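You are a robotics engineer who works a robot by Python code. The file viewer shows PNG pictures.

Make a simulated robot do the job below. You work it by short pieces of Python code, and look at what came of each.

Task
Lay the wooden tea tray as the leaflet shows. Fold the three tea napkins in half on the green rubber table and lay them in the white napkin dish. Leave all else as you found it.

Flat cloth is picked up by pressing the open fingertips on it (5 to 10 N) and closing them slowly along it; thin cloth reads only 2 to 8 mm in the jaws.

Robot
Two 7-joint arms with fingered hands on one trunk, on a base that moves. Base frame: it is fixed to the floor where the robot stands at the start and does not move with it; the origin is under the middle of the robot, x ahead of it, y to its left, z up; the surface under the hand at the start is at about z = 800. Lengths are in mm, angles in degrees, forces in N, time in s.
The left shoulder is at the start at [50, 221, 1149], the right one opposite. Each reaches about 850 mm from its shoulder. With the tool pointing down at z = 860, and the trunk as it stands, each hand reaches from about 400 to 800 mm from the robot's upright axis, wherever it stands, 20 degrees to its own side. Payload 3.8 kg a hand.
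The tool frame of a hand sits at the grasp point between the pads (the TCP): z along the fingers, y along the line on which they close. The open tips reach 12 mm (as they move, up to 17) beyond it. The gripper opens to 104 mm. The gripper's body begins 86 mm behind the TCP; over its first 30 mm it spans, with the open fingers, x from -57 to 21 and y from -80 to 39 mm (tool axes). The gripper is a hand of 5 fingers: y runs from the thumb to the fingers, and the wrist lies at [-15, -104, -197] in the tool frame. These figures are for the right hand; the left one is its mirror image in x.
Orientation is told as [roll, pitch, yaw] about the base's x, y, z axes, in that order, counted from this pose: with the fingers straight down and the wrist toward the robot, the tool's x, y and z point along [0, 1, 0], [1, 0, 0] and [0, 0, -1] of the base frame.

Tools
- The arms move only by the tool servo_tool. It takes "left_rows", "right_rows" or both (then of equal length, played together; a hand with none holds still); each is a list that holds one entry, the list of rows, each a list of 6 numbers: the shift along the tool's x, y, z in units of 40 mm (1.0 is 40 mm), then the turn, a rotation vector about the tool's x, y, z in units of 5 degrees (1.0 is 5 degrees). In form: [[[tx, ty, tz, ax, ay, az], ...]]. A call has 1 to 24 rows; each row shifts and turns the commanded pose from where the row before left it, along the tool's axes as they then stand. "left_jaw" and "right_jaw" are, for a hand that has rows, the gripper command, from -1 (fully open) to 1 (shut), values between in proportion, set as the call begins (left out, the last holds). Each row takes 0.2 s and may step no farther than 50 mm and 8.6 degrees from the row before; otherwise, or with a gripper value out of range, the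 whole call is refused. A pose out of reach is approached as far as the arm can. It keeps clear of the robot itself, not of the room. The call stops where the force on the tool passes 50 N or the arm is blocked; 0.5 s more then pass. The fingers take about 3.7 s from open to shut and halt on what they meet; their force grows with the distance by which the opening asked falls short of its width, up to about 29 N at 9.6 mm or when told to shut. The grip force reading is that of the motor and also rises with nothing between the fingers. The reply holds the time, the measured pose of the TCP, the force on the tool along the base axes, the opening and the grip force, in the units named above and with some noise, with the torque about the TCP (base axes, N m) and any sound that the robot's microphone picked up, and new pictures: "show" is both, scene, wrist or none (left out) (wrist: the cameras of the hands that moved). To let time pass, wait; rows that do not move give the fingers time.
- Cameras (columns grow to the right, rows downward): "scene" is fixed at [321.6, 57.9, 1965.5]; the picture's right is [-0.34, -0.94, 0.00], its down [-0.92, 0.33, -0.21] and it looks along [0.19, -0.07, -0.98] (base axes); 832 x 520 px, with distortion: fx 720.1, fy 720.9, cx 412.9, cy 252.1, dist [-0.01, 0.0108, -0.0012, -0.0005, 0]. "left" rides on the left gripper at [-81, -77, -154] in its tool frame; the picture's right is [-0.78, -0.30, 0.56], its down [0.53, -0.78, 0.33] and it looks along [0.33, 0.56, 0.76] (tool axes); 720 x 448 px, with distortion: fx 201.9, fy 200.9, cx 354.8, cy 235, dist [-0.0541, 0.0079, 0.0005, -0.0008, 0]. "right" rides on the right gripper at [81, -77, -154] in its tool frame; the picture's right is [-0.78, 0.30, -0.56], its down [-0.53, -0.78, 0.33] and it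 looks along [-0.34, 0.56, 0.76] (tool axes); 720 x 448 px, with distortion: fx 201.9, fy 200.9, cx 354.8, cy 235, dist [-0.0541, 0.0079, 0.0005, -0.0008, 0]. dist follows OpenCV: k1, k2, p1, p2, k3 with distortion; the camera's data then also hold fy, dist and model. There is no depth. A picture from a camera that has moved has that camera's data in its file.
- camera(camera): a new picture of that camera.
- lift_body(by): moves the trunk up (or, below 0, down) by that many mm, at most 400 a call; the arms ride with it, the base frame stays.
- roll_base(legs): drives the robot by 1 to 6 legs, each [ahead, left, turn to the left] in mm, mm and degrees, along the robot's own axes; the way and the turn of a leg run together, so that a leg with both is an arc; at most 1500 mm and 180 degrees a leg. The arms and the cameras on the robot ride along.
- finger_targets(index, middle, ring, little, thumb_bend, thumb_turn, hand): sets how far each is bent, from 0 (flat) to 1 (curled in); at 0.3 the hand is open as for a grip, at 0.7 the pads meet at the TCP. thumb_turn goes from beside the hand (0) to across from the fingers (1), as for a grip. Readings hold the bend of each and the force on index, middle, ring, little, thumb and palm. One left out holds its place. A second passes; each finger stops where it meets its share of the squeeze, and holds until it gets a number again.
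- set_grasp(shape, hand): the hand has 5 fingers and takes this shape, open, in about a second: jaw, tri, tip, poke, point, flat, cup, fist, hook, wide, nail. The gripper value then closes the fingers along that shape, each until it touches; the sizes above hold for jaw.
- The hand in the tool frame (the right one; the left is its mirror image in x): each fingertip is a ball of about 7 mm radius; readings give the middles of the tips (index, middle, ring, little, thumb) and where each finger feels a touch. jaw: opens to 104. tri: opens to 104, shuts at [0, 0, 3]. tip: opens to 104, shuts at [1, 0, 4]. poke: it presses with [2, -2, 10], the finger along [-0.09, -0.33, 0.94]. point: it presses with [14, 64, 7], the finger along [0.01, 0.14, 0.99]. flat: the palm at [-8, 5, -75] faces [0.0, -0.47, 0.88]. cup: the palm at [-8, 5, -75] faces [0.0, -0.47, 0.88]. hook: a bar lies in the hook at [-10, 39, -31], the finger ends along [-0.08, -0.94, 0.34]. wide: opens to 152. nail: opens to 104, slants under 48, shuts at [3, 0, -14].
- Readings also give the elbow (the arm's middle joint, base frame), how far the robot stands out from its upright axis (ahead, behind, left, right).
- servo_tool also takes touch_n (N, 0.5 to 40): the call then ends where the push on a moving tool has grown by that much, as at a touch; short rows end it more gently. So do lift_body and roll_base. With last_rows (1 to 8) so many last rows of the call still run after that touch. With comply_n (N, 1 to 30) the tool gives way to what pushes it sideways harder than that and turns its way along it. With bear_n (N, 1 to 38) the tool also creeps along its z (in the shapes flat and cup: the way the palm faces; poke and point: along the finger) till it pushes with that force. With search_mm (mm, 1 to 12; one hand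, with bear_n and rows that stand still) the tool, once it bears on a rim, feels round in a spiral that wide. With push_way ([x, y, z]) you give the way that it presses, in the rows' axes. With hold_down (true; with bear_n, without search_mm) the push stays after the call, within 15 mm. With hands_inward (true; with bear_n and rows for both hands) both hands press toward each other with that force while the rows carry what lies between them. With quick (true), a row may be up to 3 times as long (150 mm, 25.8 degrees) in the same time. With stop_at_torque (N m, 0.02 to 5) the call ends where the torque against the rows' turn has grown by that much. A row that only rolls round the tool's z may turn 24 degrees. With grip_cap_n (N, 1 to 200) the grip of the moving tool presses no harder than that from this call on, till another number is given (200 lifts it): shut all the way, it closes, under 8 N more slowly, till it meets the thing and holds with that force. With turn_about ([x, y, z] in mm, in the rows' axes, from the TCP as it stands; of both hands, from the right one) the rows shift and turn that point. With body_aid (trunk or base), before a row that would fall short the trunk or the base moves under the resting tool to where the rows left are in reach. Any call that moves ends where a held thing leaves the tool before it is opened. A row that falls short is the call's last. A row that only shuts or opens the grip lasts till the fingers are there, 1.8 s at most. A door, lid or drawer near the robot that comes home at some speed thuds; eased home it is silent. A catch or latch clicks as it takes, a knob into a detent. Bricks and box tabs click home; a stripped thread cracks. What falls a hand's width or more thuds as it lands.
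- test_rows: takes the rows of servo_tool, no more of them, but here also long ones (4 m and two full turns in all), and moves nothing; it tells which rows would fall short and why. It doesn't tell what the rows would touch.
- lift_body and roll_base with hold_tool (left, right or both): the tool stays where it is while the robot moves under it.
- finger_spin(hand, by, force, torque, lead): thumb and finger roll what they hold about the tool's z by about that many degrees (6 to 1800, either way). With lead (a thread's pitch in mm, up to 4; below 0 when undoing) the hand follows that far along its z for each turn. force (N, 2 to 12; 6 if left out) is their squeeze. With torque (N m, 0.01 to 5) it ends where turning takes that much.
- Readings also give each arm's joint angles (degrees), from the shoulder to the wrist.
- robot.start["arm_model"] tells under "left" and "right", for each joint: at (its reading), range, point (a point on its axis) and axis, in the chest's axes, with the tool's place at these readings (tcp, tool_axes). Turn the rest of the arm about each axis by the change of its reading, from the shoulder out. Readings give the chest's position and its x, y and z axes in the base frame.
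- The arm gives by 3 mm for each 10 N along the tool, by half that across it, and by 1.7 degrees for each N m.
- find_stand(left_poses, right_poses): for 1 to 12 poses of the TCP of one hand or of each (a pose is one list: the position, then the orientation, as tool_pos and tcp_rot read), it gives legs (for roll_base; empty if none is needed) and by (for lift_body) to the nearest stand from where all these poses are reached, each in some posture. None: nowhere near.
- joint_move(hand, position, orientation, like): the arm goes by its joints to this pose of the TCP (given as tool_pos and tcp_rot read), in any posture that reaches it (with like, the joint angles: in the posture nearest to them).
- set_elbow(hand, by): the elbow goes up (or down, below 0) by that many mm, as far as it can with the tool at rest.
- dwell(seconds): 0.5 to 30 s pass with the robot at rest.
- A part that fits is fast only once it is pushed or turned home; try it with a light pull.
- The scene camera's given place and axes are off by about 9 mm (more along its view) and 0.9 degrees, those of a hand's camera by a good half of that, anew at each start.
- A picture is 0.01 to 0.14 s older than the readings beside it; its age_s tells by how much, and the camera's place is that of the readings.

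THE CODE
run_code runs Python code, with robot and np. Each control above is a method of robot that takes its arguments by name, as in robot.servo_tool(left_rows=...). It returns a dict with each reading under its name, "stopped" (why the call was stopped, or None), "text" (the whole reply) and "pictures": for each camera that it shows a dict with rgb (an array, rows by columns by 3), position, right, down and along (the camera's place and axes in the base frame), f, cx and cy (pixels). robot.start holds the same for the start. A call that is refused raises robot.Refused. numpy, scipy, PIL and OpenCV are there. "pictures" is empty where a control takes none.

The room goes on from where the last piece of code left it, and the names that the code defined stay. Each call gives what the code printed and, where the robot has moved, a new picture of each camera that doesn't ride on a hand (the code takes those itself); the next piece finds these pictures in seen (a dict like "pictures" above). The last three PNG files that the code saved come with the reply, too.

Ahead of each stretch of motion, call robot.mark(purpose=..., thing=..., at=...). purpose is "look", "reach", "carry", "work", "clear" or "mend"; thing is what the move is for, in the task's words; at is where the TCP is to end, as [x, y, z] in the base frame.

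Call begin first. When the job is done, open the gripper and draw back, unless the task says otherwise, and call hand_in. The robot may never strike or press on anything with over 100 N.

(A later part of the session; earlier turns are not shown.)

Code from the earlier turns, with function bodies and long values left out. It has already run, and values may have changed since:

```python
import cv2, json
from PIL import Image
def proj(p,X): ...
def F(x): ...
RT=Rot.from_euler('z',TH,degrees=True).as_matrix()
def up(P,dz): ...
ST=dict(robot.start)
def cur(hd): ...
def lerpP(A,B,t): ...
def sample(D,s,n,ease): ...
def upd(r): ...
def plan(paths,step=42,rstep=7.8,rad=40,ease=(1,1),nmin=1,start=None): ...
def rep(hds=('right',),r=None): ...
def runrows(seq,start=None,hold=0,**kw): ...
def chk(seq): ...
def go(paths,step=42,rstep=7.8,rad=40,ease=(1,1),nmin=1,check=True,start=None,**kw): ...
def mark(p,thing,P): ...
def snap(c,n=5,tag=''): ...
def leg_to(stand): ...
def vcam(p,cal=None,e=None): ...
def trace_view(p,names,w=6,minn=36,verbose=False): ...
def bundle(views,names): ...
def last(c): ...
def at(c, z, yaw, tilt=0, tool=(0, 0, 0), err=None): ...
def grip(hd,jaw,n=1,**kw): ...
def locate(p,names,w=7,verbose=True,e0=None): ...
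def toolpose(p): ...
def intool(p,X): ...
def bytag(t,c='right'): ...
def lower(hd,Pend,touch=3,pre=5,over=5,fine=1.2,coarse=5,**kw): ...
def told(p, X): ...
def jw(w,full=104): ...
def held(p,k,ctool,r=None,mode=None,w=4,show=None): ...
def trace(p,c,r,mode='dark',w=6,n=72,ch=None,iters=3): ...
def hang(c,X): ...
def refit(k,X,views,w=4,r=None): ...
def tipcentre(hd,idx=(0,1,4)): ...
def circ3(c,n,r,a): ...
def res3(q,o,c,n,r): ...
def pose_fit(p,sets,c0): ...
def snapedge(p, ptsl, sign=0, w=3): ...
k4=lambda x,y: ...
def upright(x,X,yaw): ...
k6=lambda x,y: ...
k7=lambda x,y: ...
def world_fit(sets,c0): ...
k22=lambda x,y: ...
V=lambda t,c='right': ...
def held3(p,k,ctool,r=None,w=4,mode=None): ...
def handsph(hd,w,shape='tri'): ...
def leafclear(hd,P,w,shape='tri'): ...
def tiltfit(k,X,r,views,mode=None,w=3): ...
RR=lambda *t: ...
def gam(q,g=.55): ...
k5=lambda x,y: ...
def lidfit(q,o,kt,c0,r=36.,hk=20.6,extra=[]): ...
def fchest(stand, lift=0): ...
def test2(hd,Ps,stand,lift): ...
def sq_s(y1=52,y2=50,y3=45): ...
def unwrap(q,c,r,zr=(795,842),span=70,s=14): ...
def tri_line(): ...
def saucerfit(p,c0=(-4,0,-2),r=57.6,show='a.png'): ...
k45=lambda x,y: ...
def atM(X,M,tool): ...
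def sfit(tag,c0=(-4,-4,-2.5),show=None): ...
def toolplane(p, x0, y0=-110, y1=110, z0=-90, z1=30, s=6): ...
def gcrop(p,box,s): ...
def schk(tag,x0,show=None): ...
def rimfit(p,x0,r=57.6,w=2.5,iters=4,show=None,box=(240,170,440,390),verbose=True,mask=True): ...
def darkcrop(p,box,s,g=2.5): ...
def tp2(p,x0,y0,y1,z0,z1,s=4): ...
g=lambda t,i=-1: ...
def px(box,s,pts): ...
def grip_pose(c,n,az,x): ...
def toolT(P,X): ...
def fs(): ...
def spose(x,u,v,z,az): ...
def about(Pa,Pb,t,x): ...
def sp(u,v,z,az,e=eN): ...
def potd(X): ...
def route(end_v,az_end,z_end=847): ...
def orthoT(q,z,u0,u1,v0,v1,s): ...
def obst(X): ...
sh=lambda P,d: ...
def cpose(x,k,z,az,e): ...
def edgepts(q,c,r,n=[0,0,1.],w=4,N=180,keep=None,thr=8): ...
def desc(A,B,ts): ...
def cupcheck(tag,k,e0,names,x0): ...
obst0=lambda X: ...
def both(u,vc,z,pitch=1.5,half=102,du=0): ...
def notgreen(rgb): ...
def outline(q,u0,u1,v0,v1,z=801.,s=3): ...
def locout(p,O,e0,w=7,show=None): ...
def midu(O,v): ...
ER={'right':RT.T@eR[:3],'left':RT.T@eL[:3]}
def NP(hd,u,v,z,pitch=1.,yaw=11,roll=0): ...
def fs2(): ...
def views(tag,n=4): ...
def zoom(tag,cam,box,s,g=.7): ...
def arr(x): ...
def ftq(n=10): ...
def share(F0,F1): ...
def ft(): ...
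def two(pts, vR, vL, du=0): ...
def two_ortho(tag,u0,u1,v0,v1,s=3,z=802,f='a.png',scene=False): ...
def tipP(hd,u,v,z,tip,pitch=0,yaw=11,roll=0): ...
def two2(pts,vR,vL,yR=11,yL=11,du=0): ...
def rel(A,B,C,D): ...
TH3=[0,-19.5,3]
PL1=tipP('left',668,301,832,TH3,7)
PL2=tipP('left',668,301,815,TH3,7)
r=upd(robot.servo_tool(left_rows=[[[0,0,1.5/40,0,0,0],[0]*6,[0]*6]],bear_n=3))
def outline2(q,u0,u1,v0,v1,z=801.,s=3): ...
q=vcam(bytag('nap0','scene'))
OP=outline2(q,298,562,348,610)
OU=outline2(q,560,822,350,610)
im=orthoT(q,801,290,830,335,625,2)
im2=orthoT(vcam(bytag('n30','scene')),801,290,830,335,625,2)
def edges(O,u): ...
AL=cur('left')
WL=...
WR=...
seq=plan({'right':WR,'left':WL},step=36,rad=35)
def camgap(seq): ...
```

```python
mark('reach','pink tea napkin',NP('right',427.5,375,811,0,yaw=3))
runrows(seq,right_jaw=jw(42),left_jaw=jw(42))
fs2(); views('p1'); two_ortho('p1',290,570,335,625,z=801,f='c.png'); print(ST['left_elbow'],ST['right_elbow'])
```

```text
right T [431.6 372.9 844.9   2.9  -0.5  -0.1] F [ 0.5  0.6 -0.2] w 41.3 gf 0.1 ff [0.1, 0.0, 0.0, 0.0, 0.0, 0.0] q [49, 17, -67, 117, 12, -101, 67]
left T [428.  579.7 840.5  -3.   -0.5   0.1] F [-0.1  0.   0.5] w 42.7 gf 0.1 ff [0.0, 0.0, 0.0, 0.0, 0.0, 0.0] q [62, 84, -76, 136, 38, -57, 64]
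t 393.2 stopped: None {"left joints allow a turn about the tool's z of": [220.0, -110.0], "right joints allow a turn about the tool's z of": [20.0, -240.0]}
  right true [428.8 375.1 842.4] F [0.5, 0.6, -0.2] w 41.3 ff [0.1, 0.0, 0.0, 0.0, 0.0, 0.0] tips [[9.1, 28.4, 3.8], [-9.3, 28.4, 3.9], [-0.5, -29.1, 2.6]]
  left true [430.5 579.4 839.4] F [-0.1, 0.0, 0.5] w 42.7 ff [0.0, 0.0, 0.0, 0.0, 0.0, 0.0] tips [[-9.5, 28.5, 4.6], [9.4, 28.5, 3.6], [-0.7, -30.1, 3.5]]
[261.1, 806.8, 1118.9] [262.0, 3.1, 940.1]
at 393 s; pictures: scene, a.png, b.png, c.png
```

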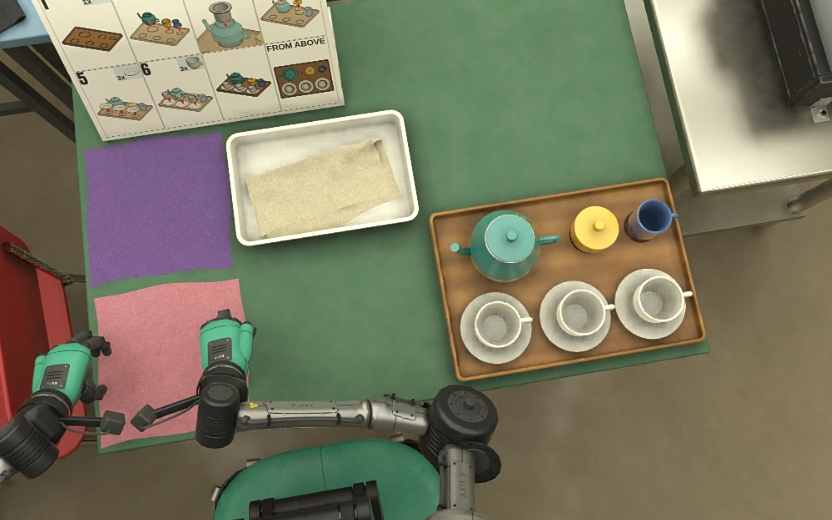

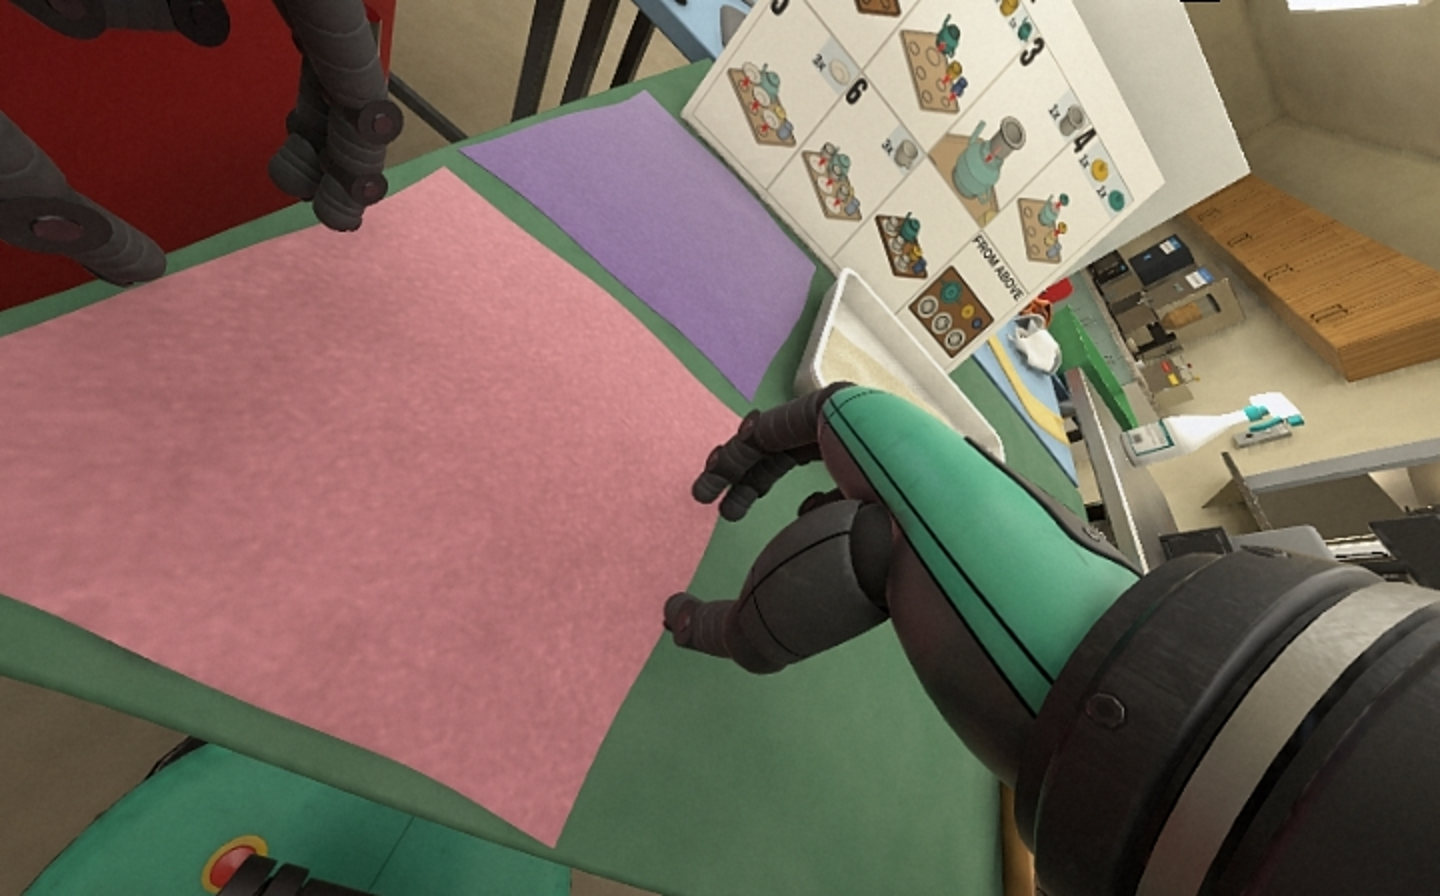

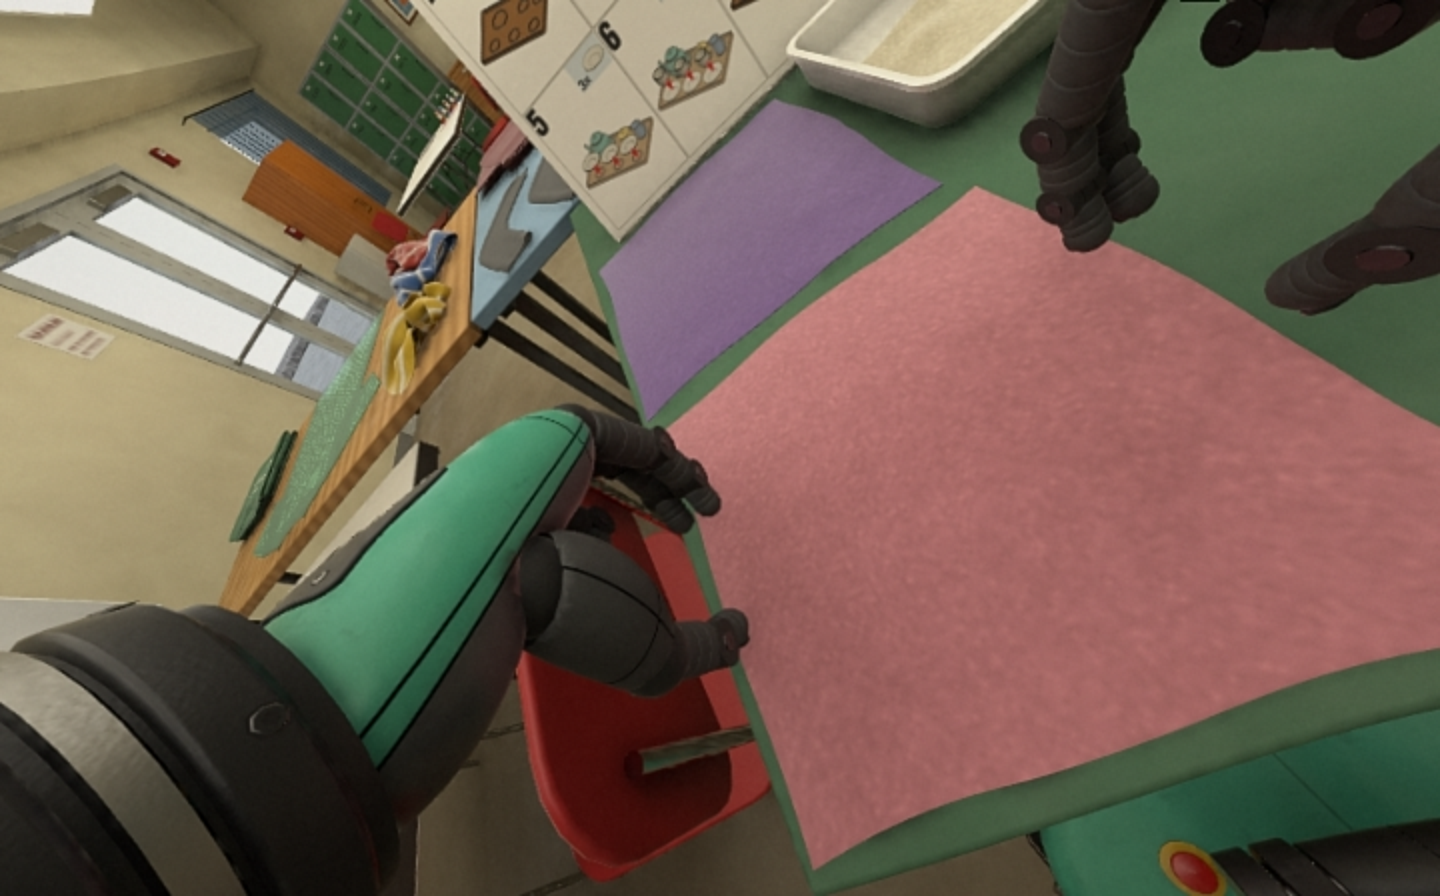

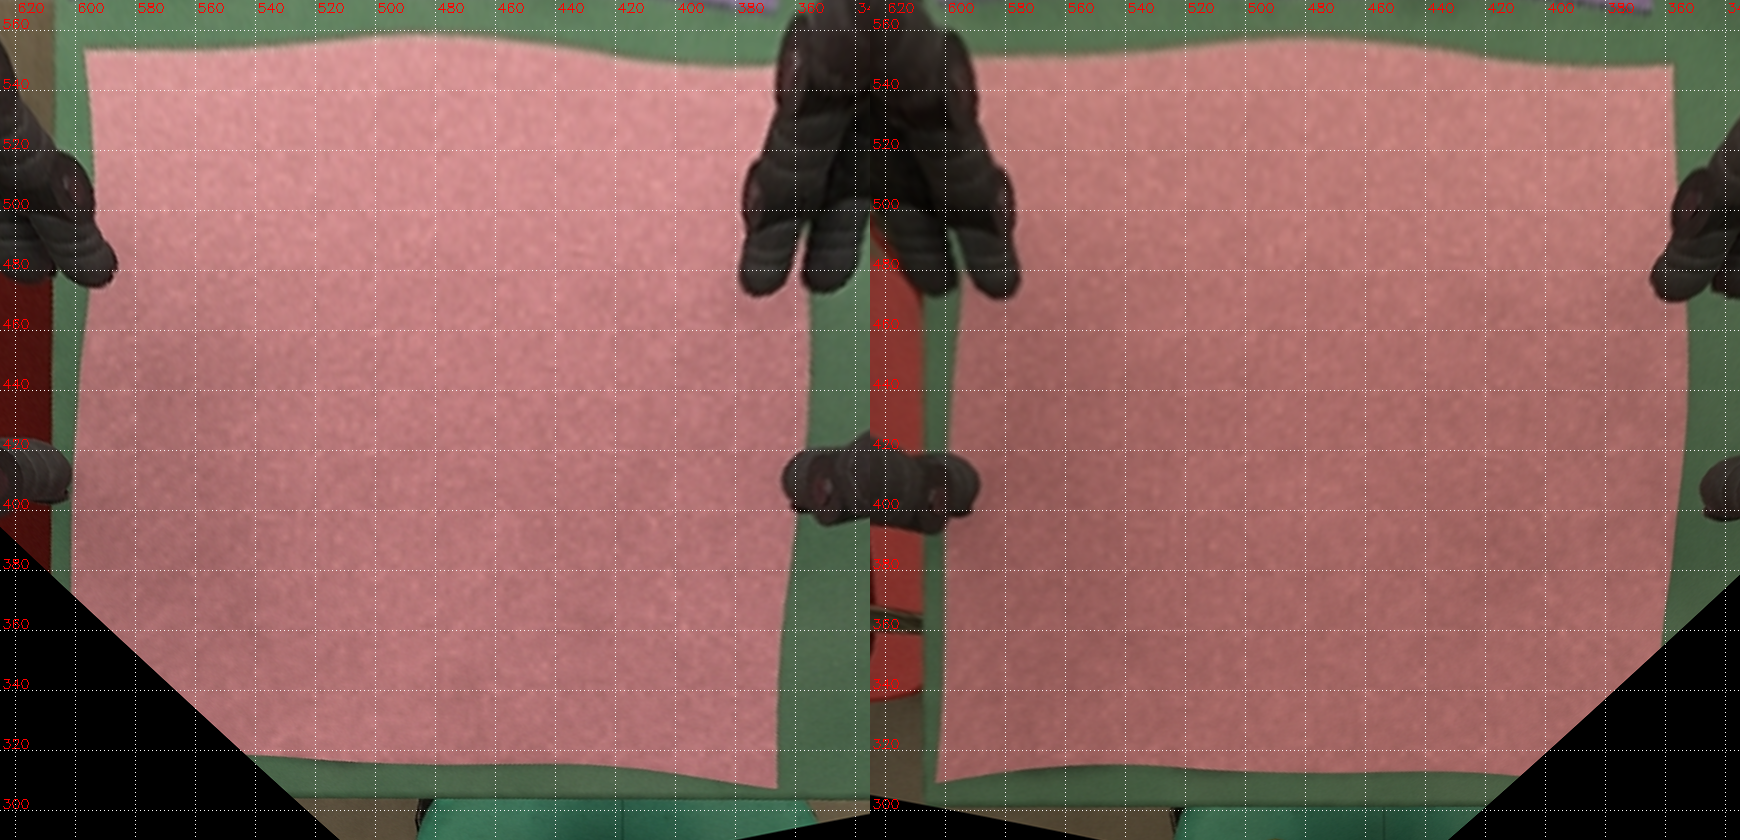

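```python
WR=[NP('right',428.7,377,826,0,yaw=4),NP('right',428.7,377,815,0,yaw=4)]
WL=[NP('left',432.7,579,826,0,yaw=4),NP('left',432.7,579,815,0,yaw=4)]
go({'right':WR,'left':WL},step=10,rad=5)
F0=ft(); Z=[[[0,0,1.5/40,0,0,0]]+[[0]*6]*4]
r=upd(robot.servo_tool(right_rows=Z,left_rows=Z,bear_n=8)); rep(['right','left'],r); share(F0,ft()); fs2()
```

```text
right T [431.  375.7 817.2   3.9   0.1   0.2] F [0.6 0.4 0.1] w 41.3 gf 0.2 ff [0.0, 0.1, 0.1, 0.0, 0.1, 0.1] q [47, 18, -69, 115, 9, -96, 68]
left T [430.6 579.2 815.3  -4.1  -0.1   0. ] F [-0.1  0.   0.4] w 42.7 gf 0.1 ff [0.0, 0.0, 0.0, 0.0, 0.0, 0.1] q [59, 82, -78, 133, 33, -54, 65]
t 394.7 stopped: None {"left joints allow a turn about the tool's z of": [220.0, -110.0], "right joints allow a turn about the tool's z of": [30.0, -240.0]}
right T [430.9 376.  812.3   4.    0.2   0.3] F [ 0.4 -0.6  8.8] w 42.3 gf 0.0 ff [0.0, 0.0, 0.1, 0.0, 0.0, 0.1] q [46, 18, -69, 114, 9, -95, 68]
left T [431.1 579.  809.9  -4.   -0.    0.1] F [-0.5  1.1  9.2] w 42.9 gf 0.0 ff [0.0, 0.0, 0.0, 0.0, 2.0, 0.1] q [58, 81, -78, 132, 32, -54, 66]
t 395.9 stopped: None {'left_mean force': [-0.13, 0.58, 6.49], 'left_touch': [None, None, None, None, [-2.4, -34.0, 11.5]], 'right_mean force': [0.62, 0.0, 7.04], "left joints allow a turn about the tool's z of": [220.0, -110.0], "right joints allow a turn about the tool's z of": [30.0, -240.0]}
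right F tool [-1.  -0.1 -8.7] contact x,y -0.9 -7.8 T [430.9 376.  812.3   4.    0.2   0.3] tips [[9.1, 28.4, 3.8], [-9.3, 28.4, 3.9], [-0.5, -29.1, 2.6]]
left F tool [ 1.  -0.7 -8.8] contact x,y -2.0 -16.6 T [431.1 579.  809.9  -4.   -0.    0.1] tips [[-9.5, 28.5, 4.6], [8.6, 28.3, 3.5], [-0.7, -30.1, 3.5]]
  right true [428.2 378.2 809.8] F [0.4, -0.6, 8.8] w 42.3 ff [0.0, 0.0, 0.1, 0.0, 0.0, 0.1] tips [[9.1, 28.4, 3.8], [-9.3, 28.4, 3.9], [-0.5, -29.1, 2.6]]
  left true [433.7 578.7 808.8] F [-0.5, 1.1, 9.2] w 42.9 ff [0.0, 0.0, 0.0, 0.0, 2.0, 0.1] tips [[-9.5, 28.5, 4.6], [8.6, 28.3, 3.5], [-0.7, -30.1, 3.5]]
at 396 s; pictures: scene
```

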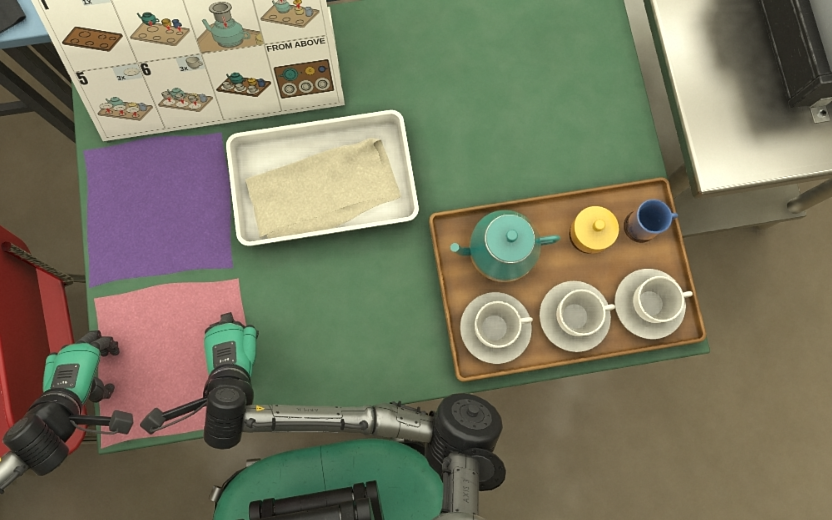

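```python
def feed(adv,n,still,ax=0): return [[[0,adv/n/40,0,(ax if i==0 else 0),0,0] for i in range(n)]+[[0]*6]*still]
A=cur('right'); mark('work','pink tea napkin',A[0]+A[1]@np.array([0,21,0]))
r=upd(robot.servo_tool(right_rows=feed(21,8,3,.01),left_rows=feed(21,8,3,.035),right_jaw=1,left_jaw=1,grip_cap_n=12,bear_n=8)); rep(['right','left'],r)
fs2(); views('p2'); two_ortho('p2',320,580,335,625,z=801,f='c.png')
```

```text
right T [449.5 377.4 810.5   4.1  -0.3   0.2] F [-2.5  1.3  4.4] w 4.7 gf 12.4 ff [0.0, 0.0, 0.0, 0.0, 0.0, 0.1] q [47, 17, -68, 110, 10, -93, 66]
left T [449.5 577.4 808.8  -4.1  -0.2   0. ] F [-4.9  1.1  8. ] w 2.9 gf 12.6 ff [0.1, 0.0, 0.0, 0.1, 4.0, 0.0] q [59, 78, -77, 129, 35, -54, 63]
t 398.7 stopped: None {'left_mean force': [-1.45, 0.4, 7.6], 'left_touch': [None, None, None, None, [-3.5, -21.8, 10.9]], 'right_mean force': [-0.41, 0.86, 6.24], "left joints allow a turn about the tool's z of": [220.0, -120.0], "right joints allow a turn about the tool's z of": [40.0, -230.0]}
  right true [446.7 379.6 808. ] F [-2.5, 1.3, 4.4] w 4.7 ff [0.0, 0.0, 0.0, 0.0, 0.0, 0.1] tips [[5.5, -6.5, 0.6], [-9.1, -3.0, 0.6], [0.6, -15.4, 1.7]]
  left true [452.1 577.1 807.7] F [-4.9, 1.1, 8.0] w 2.9 ff [0.1, 0.0, 0.0, 0.1, 4.0, 0.0] tips [[-7.4, -4.5, 2.3], [9.0, -3.8, 0.0], [-0.3, -17.9, 2.0]]
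at 399 s; pictures: scene, a.png, b.png, c.png
```

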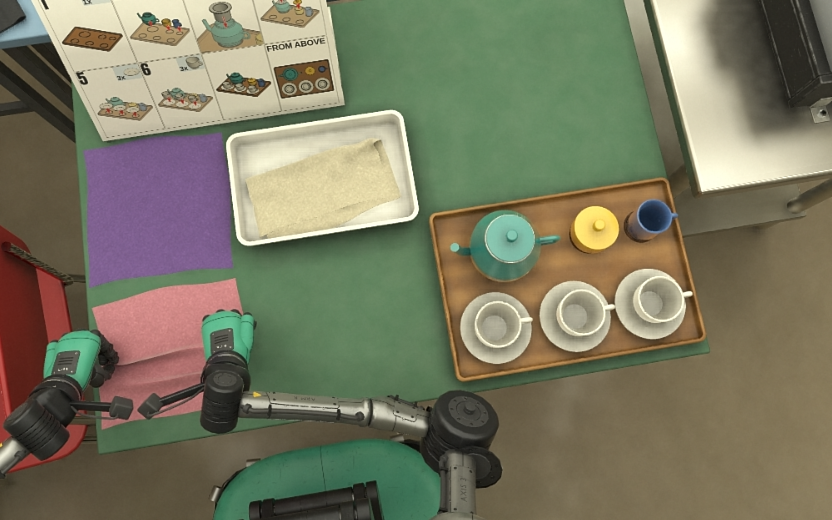

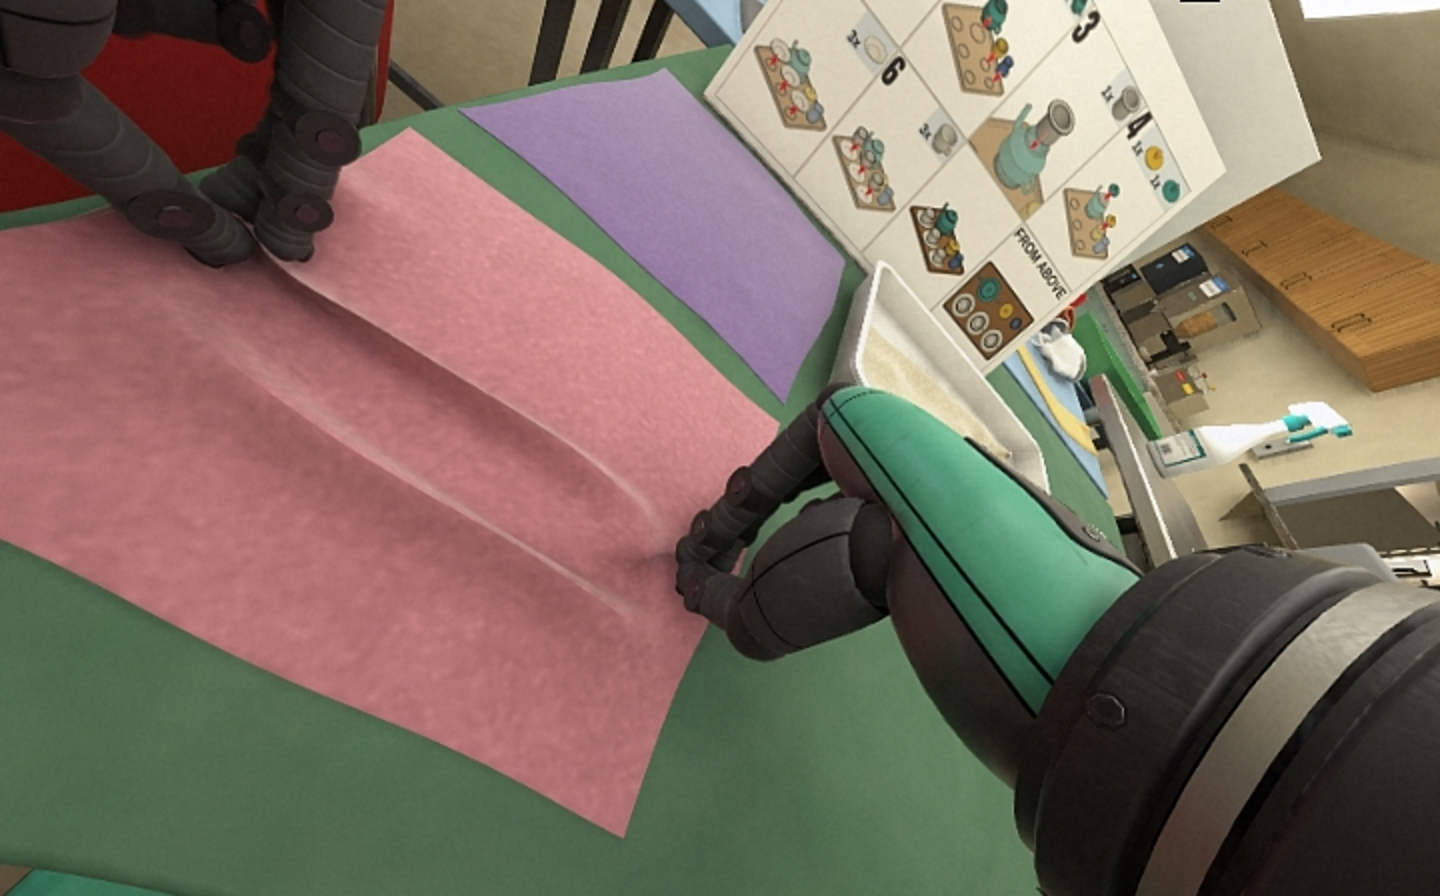

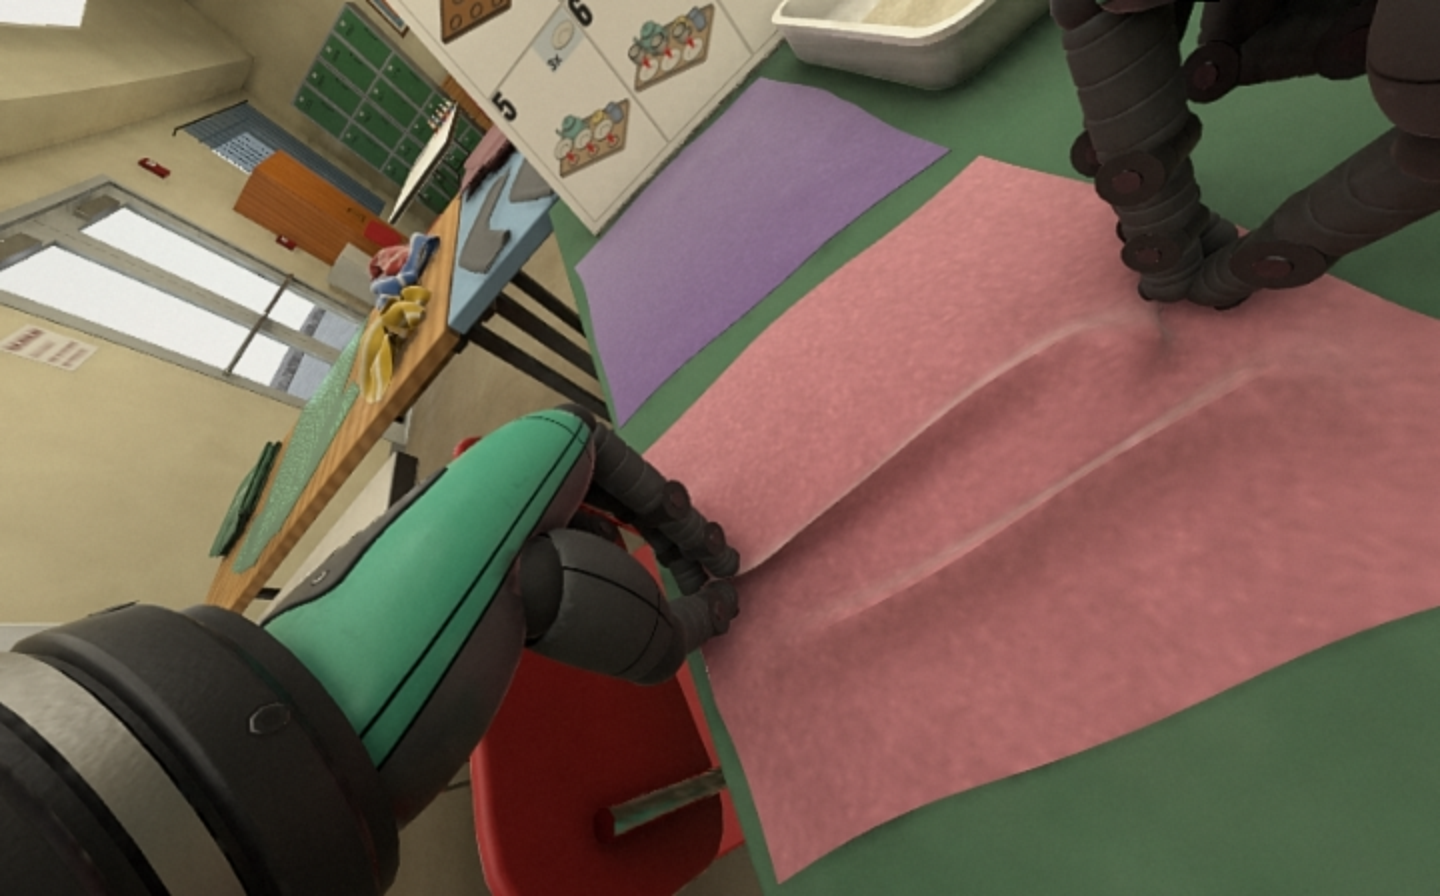

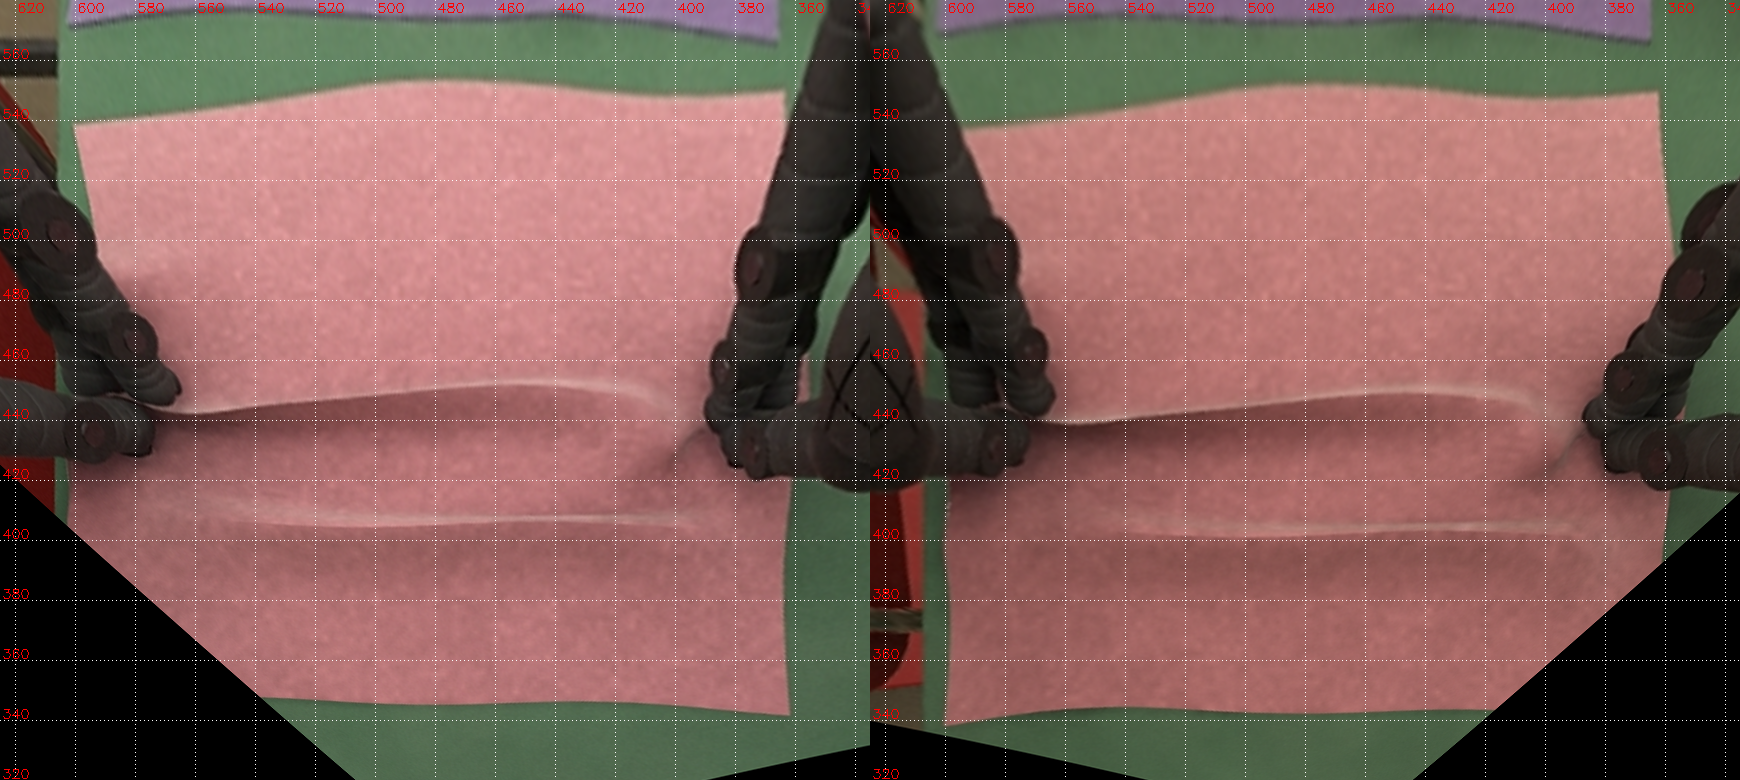

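```python
a=zoom('p2','right',(50,60,210,170),6,.55); b=zoom('p2','left',(530,80,690,190),6,.55)
Image.fromarray(np.hstack([a,b])).save('a.png')
a=zoom('p2','right',(300,230,420,330),8,.55); b=zoom('p2','left',(310,240,430,340),8,.55)
Image.fromarray(np.hstack([a,b])).save('b.png')
```

```text
at 399 s; pictures: a.png, b.png
```

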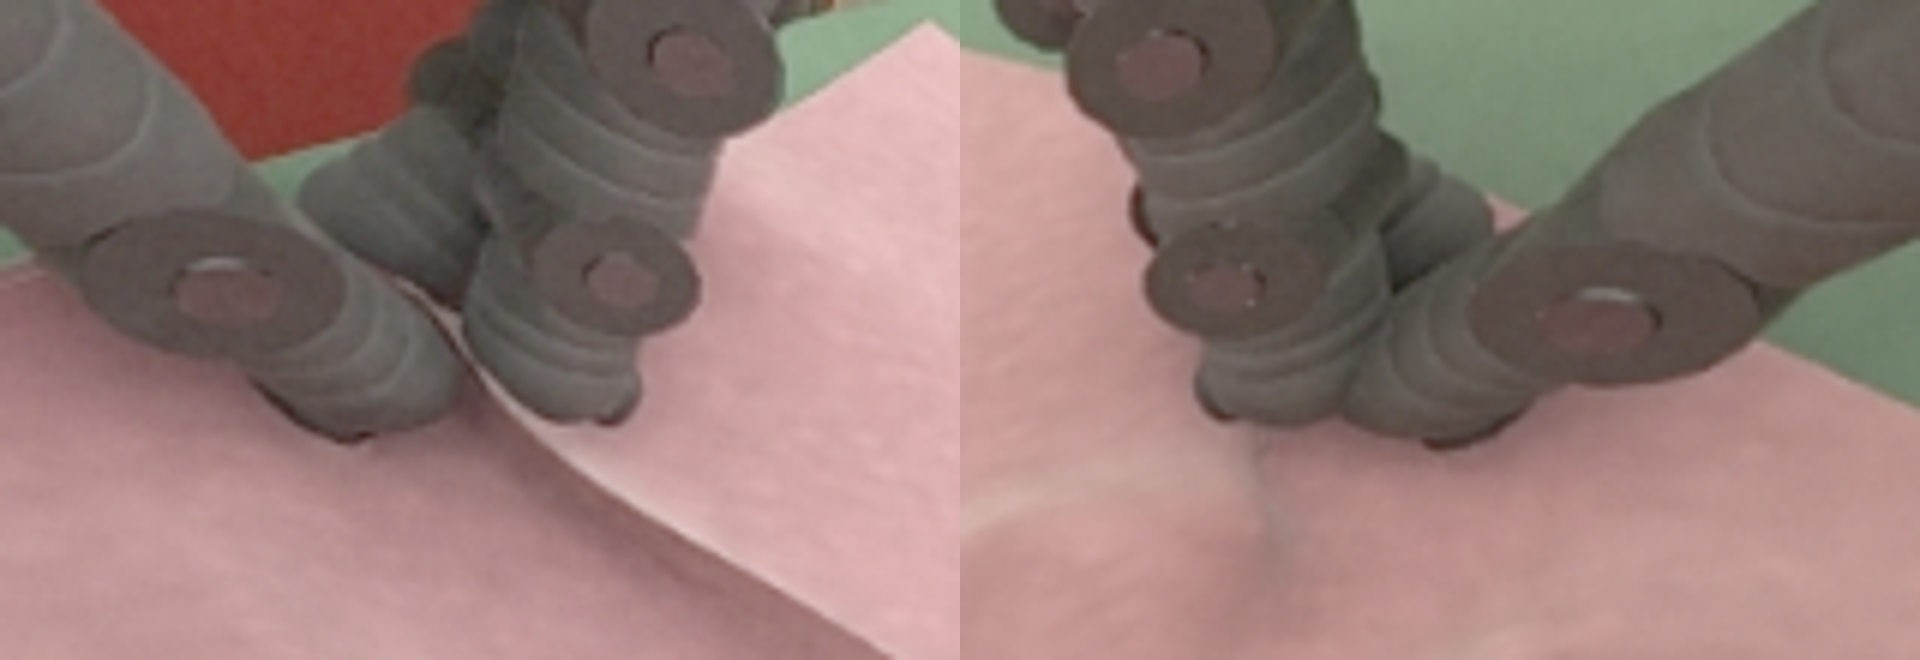

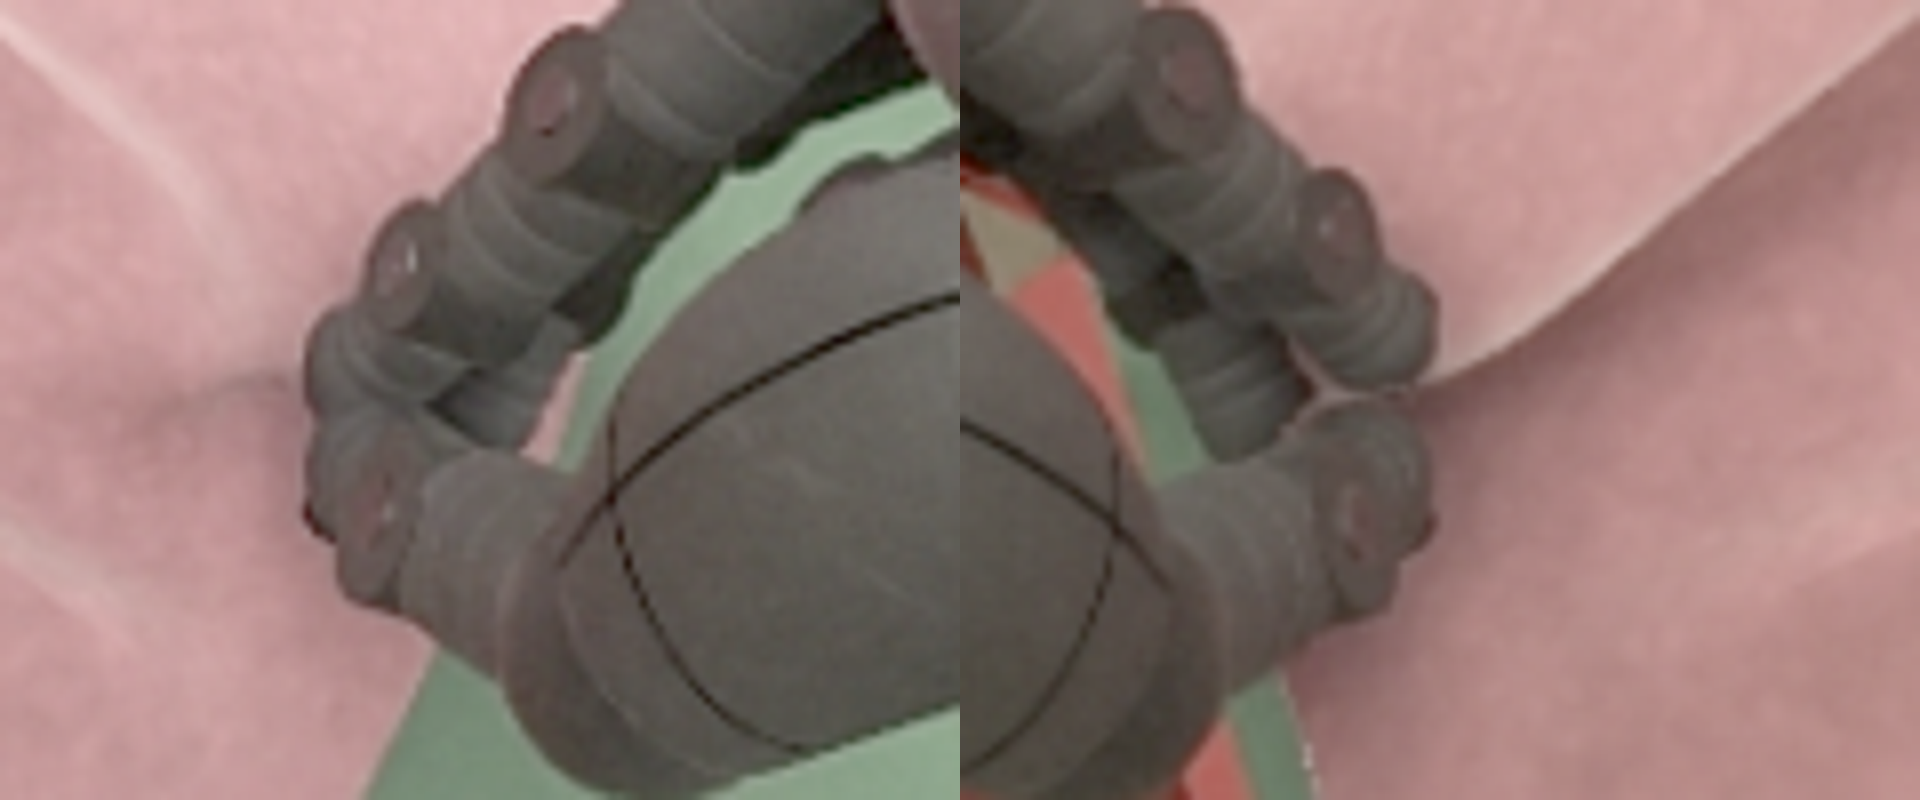

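```python
AR=cur('right')
# thumb stays near u=431; fingers rise and go back
P=tipP('right',432,378.5,810.5,[0,-16,3],8,yaw=4)
mark('mend','pink tea napkin',P)
seq={'right':[lerpP(AR,P,t) for t in (.4,.75,1,1,1)]}
runrows(seq,right_jaw=jw(17))
fs2(); views('p3'); two_ortho('p3',320,580,335,625,z=801,f='c.png')
```

```text
right T [453.  377.1 815.7   4.2   8.   -0.4] F [0.6 0.7 0.1] w 15.8 gf 0.2 ff [0.1, 0.0, 0.0, 0.0, 0.0, 0.0] q [47, 19, -71, 114, 1, -91, 69]
t 401.2 stopped: None {'left_mean force': [-4.64, 1.77, 8.19], 'left_touch': [None, None, None, None, [-4.1, -19.8, 11.3]], 'right_mean force': [0.54, 0.53, -0.12], "right joints allow a turn about the tool's z of": [40.0, -240.0]}
  right true [450.2 379.3 813.2] F [0.6, 0.7, 0.1] w 15.8 ff [0.1, 0.0, 0.0, 0.0, 0.0, 0.0] tips [[8.0, 15.2, 4.0], [-9.1, 16.2, 4.0], [-0.5, -16.1, 3.0]]
  left true [452.6 577.3 807.7] F [-4.4, 1.7, 8.0] w 0.2 ff [0.0, 0.0, 0.0, 0.0, 3.3, 0.0] tips [[-7.8, -3.7, 2.0], [10.3, -7.1, 0.4], [-0.3, -17.0, 1.7]]
at 401 s; pictures: scene, a.png, b.png, c.png
```

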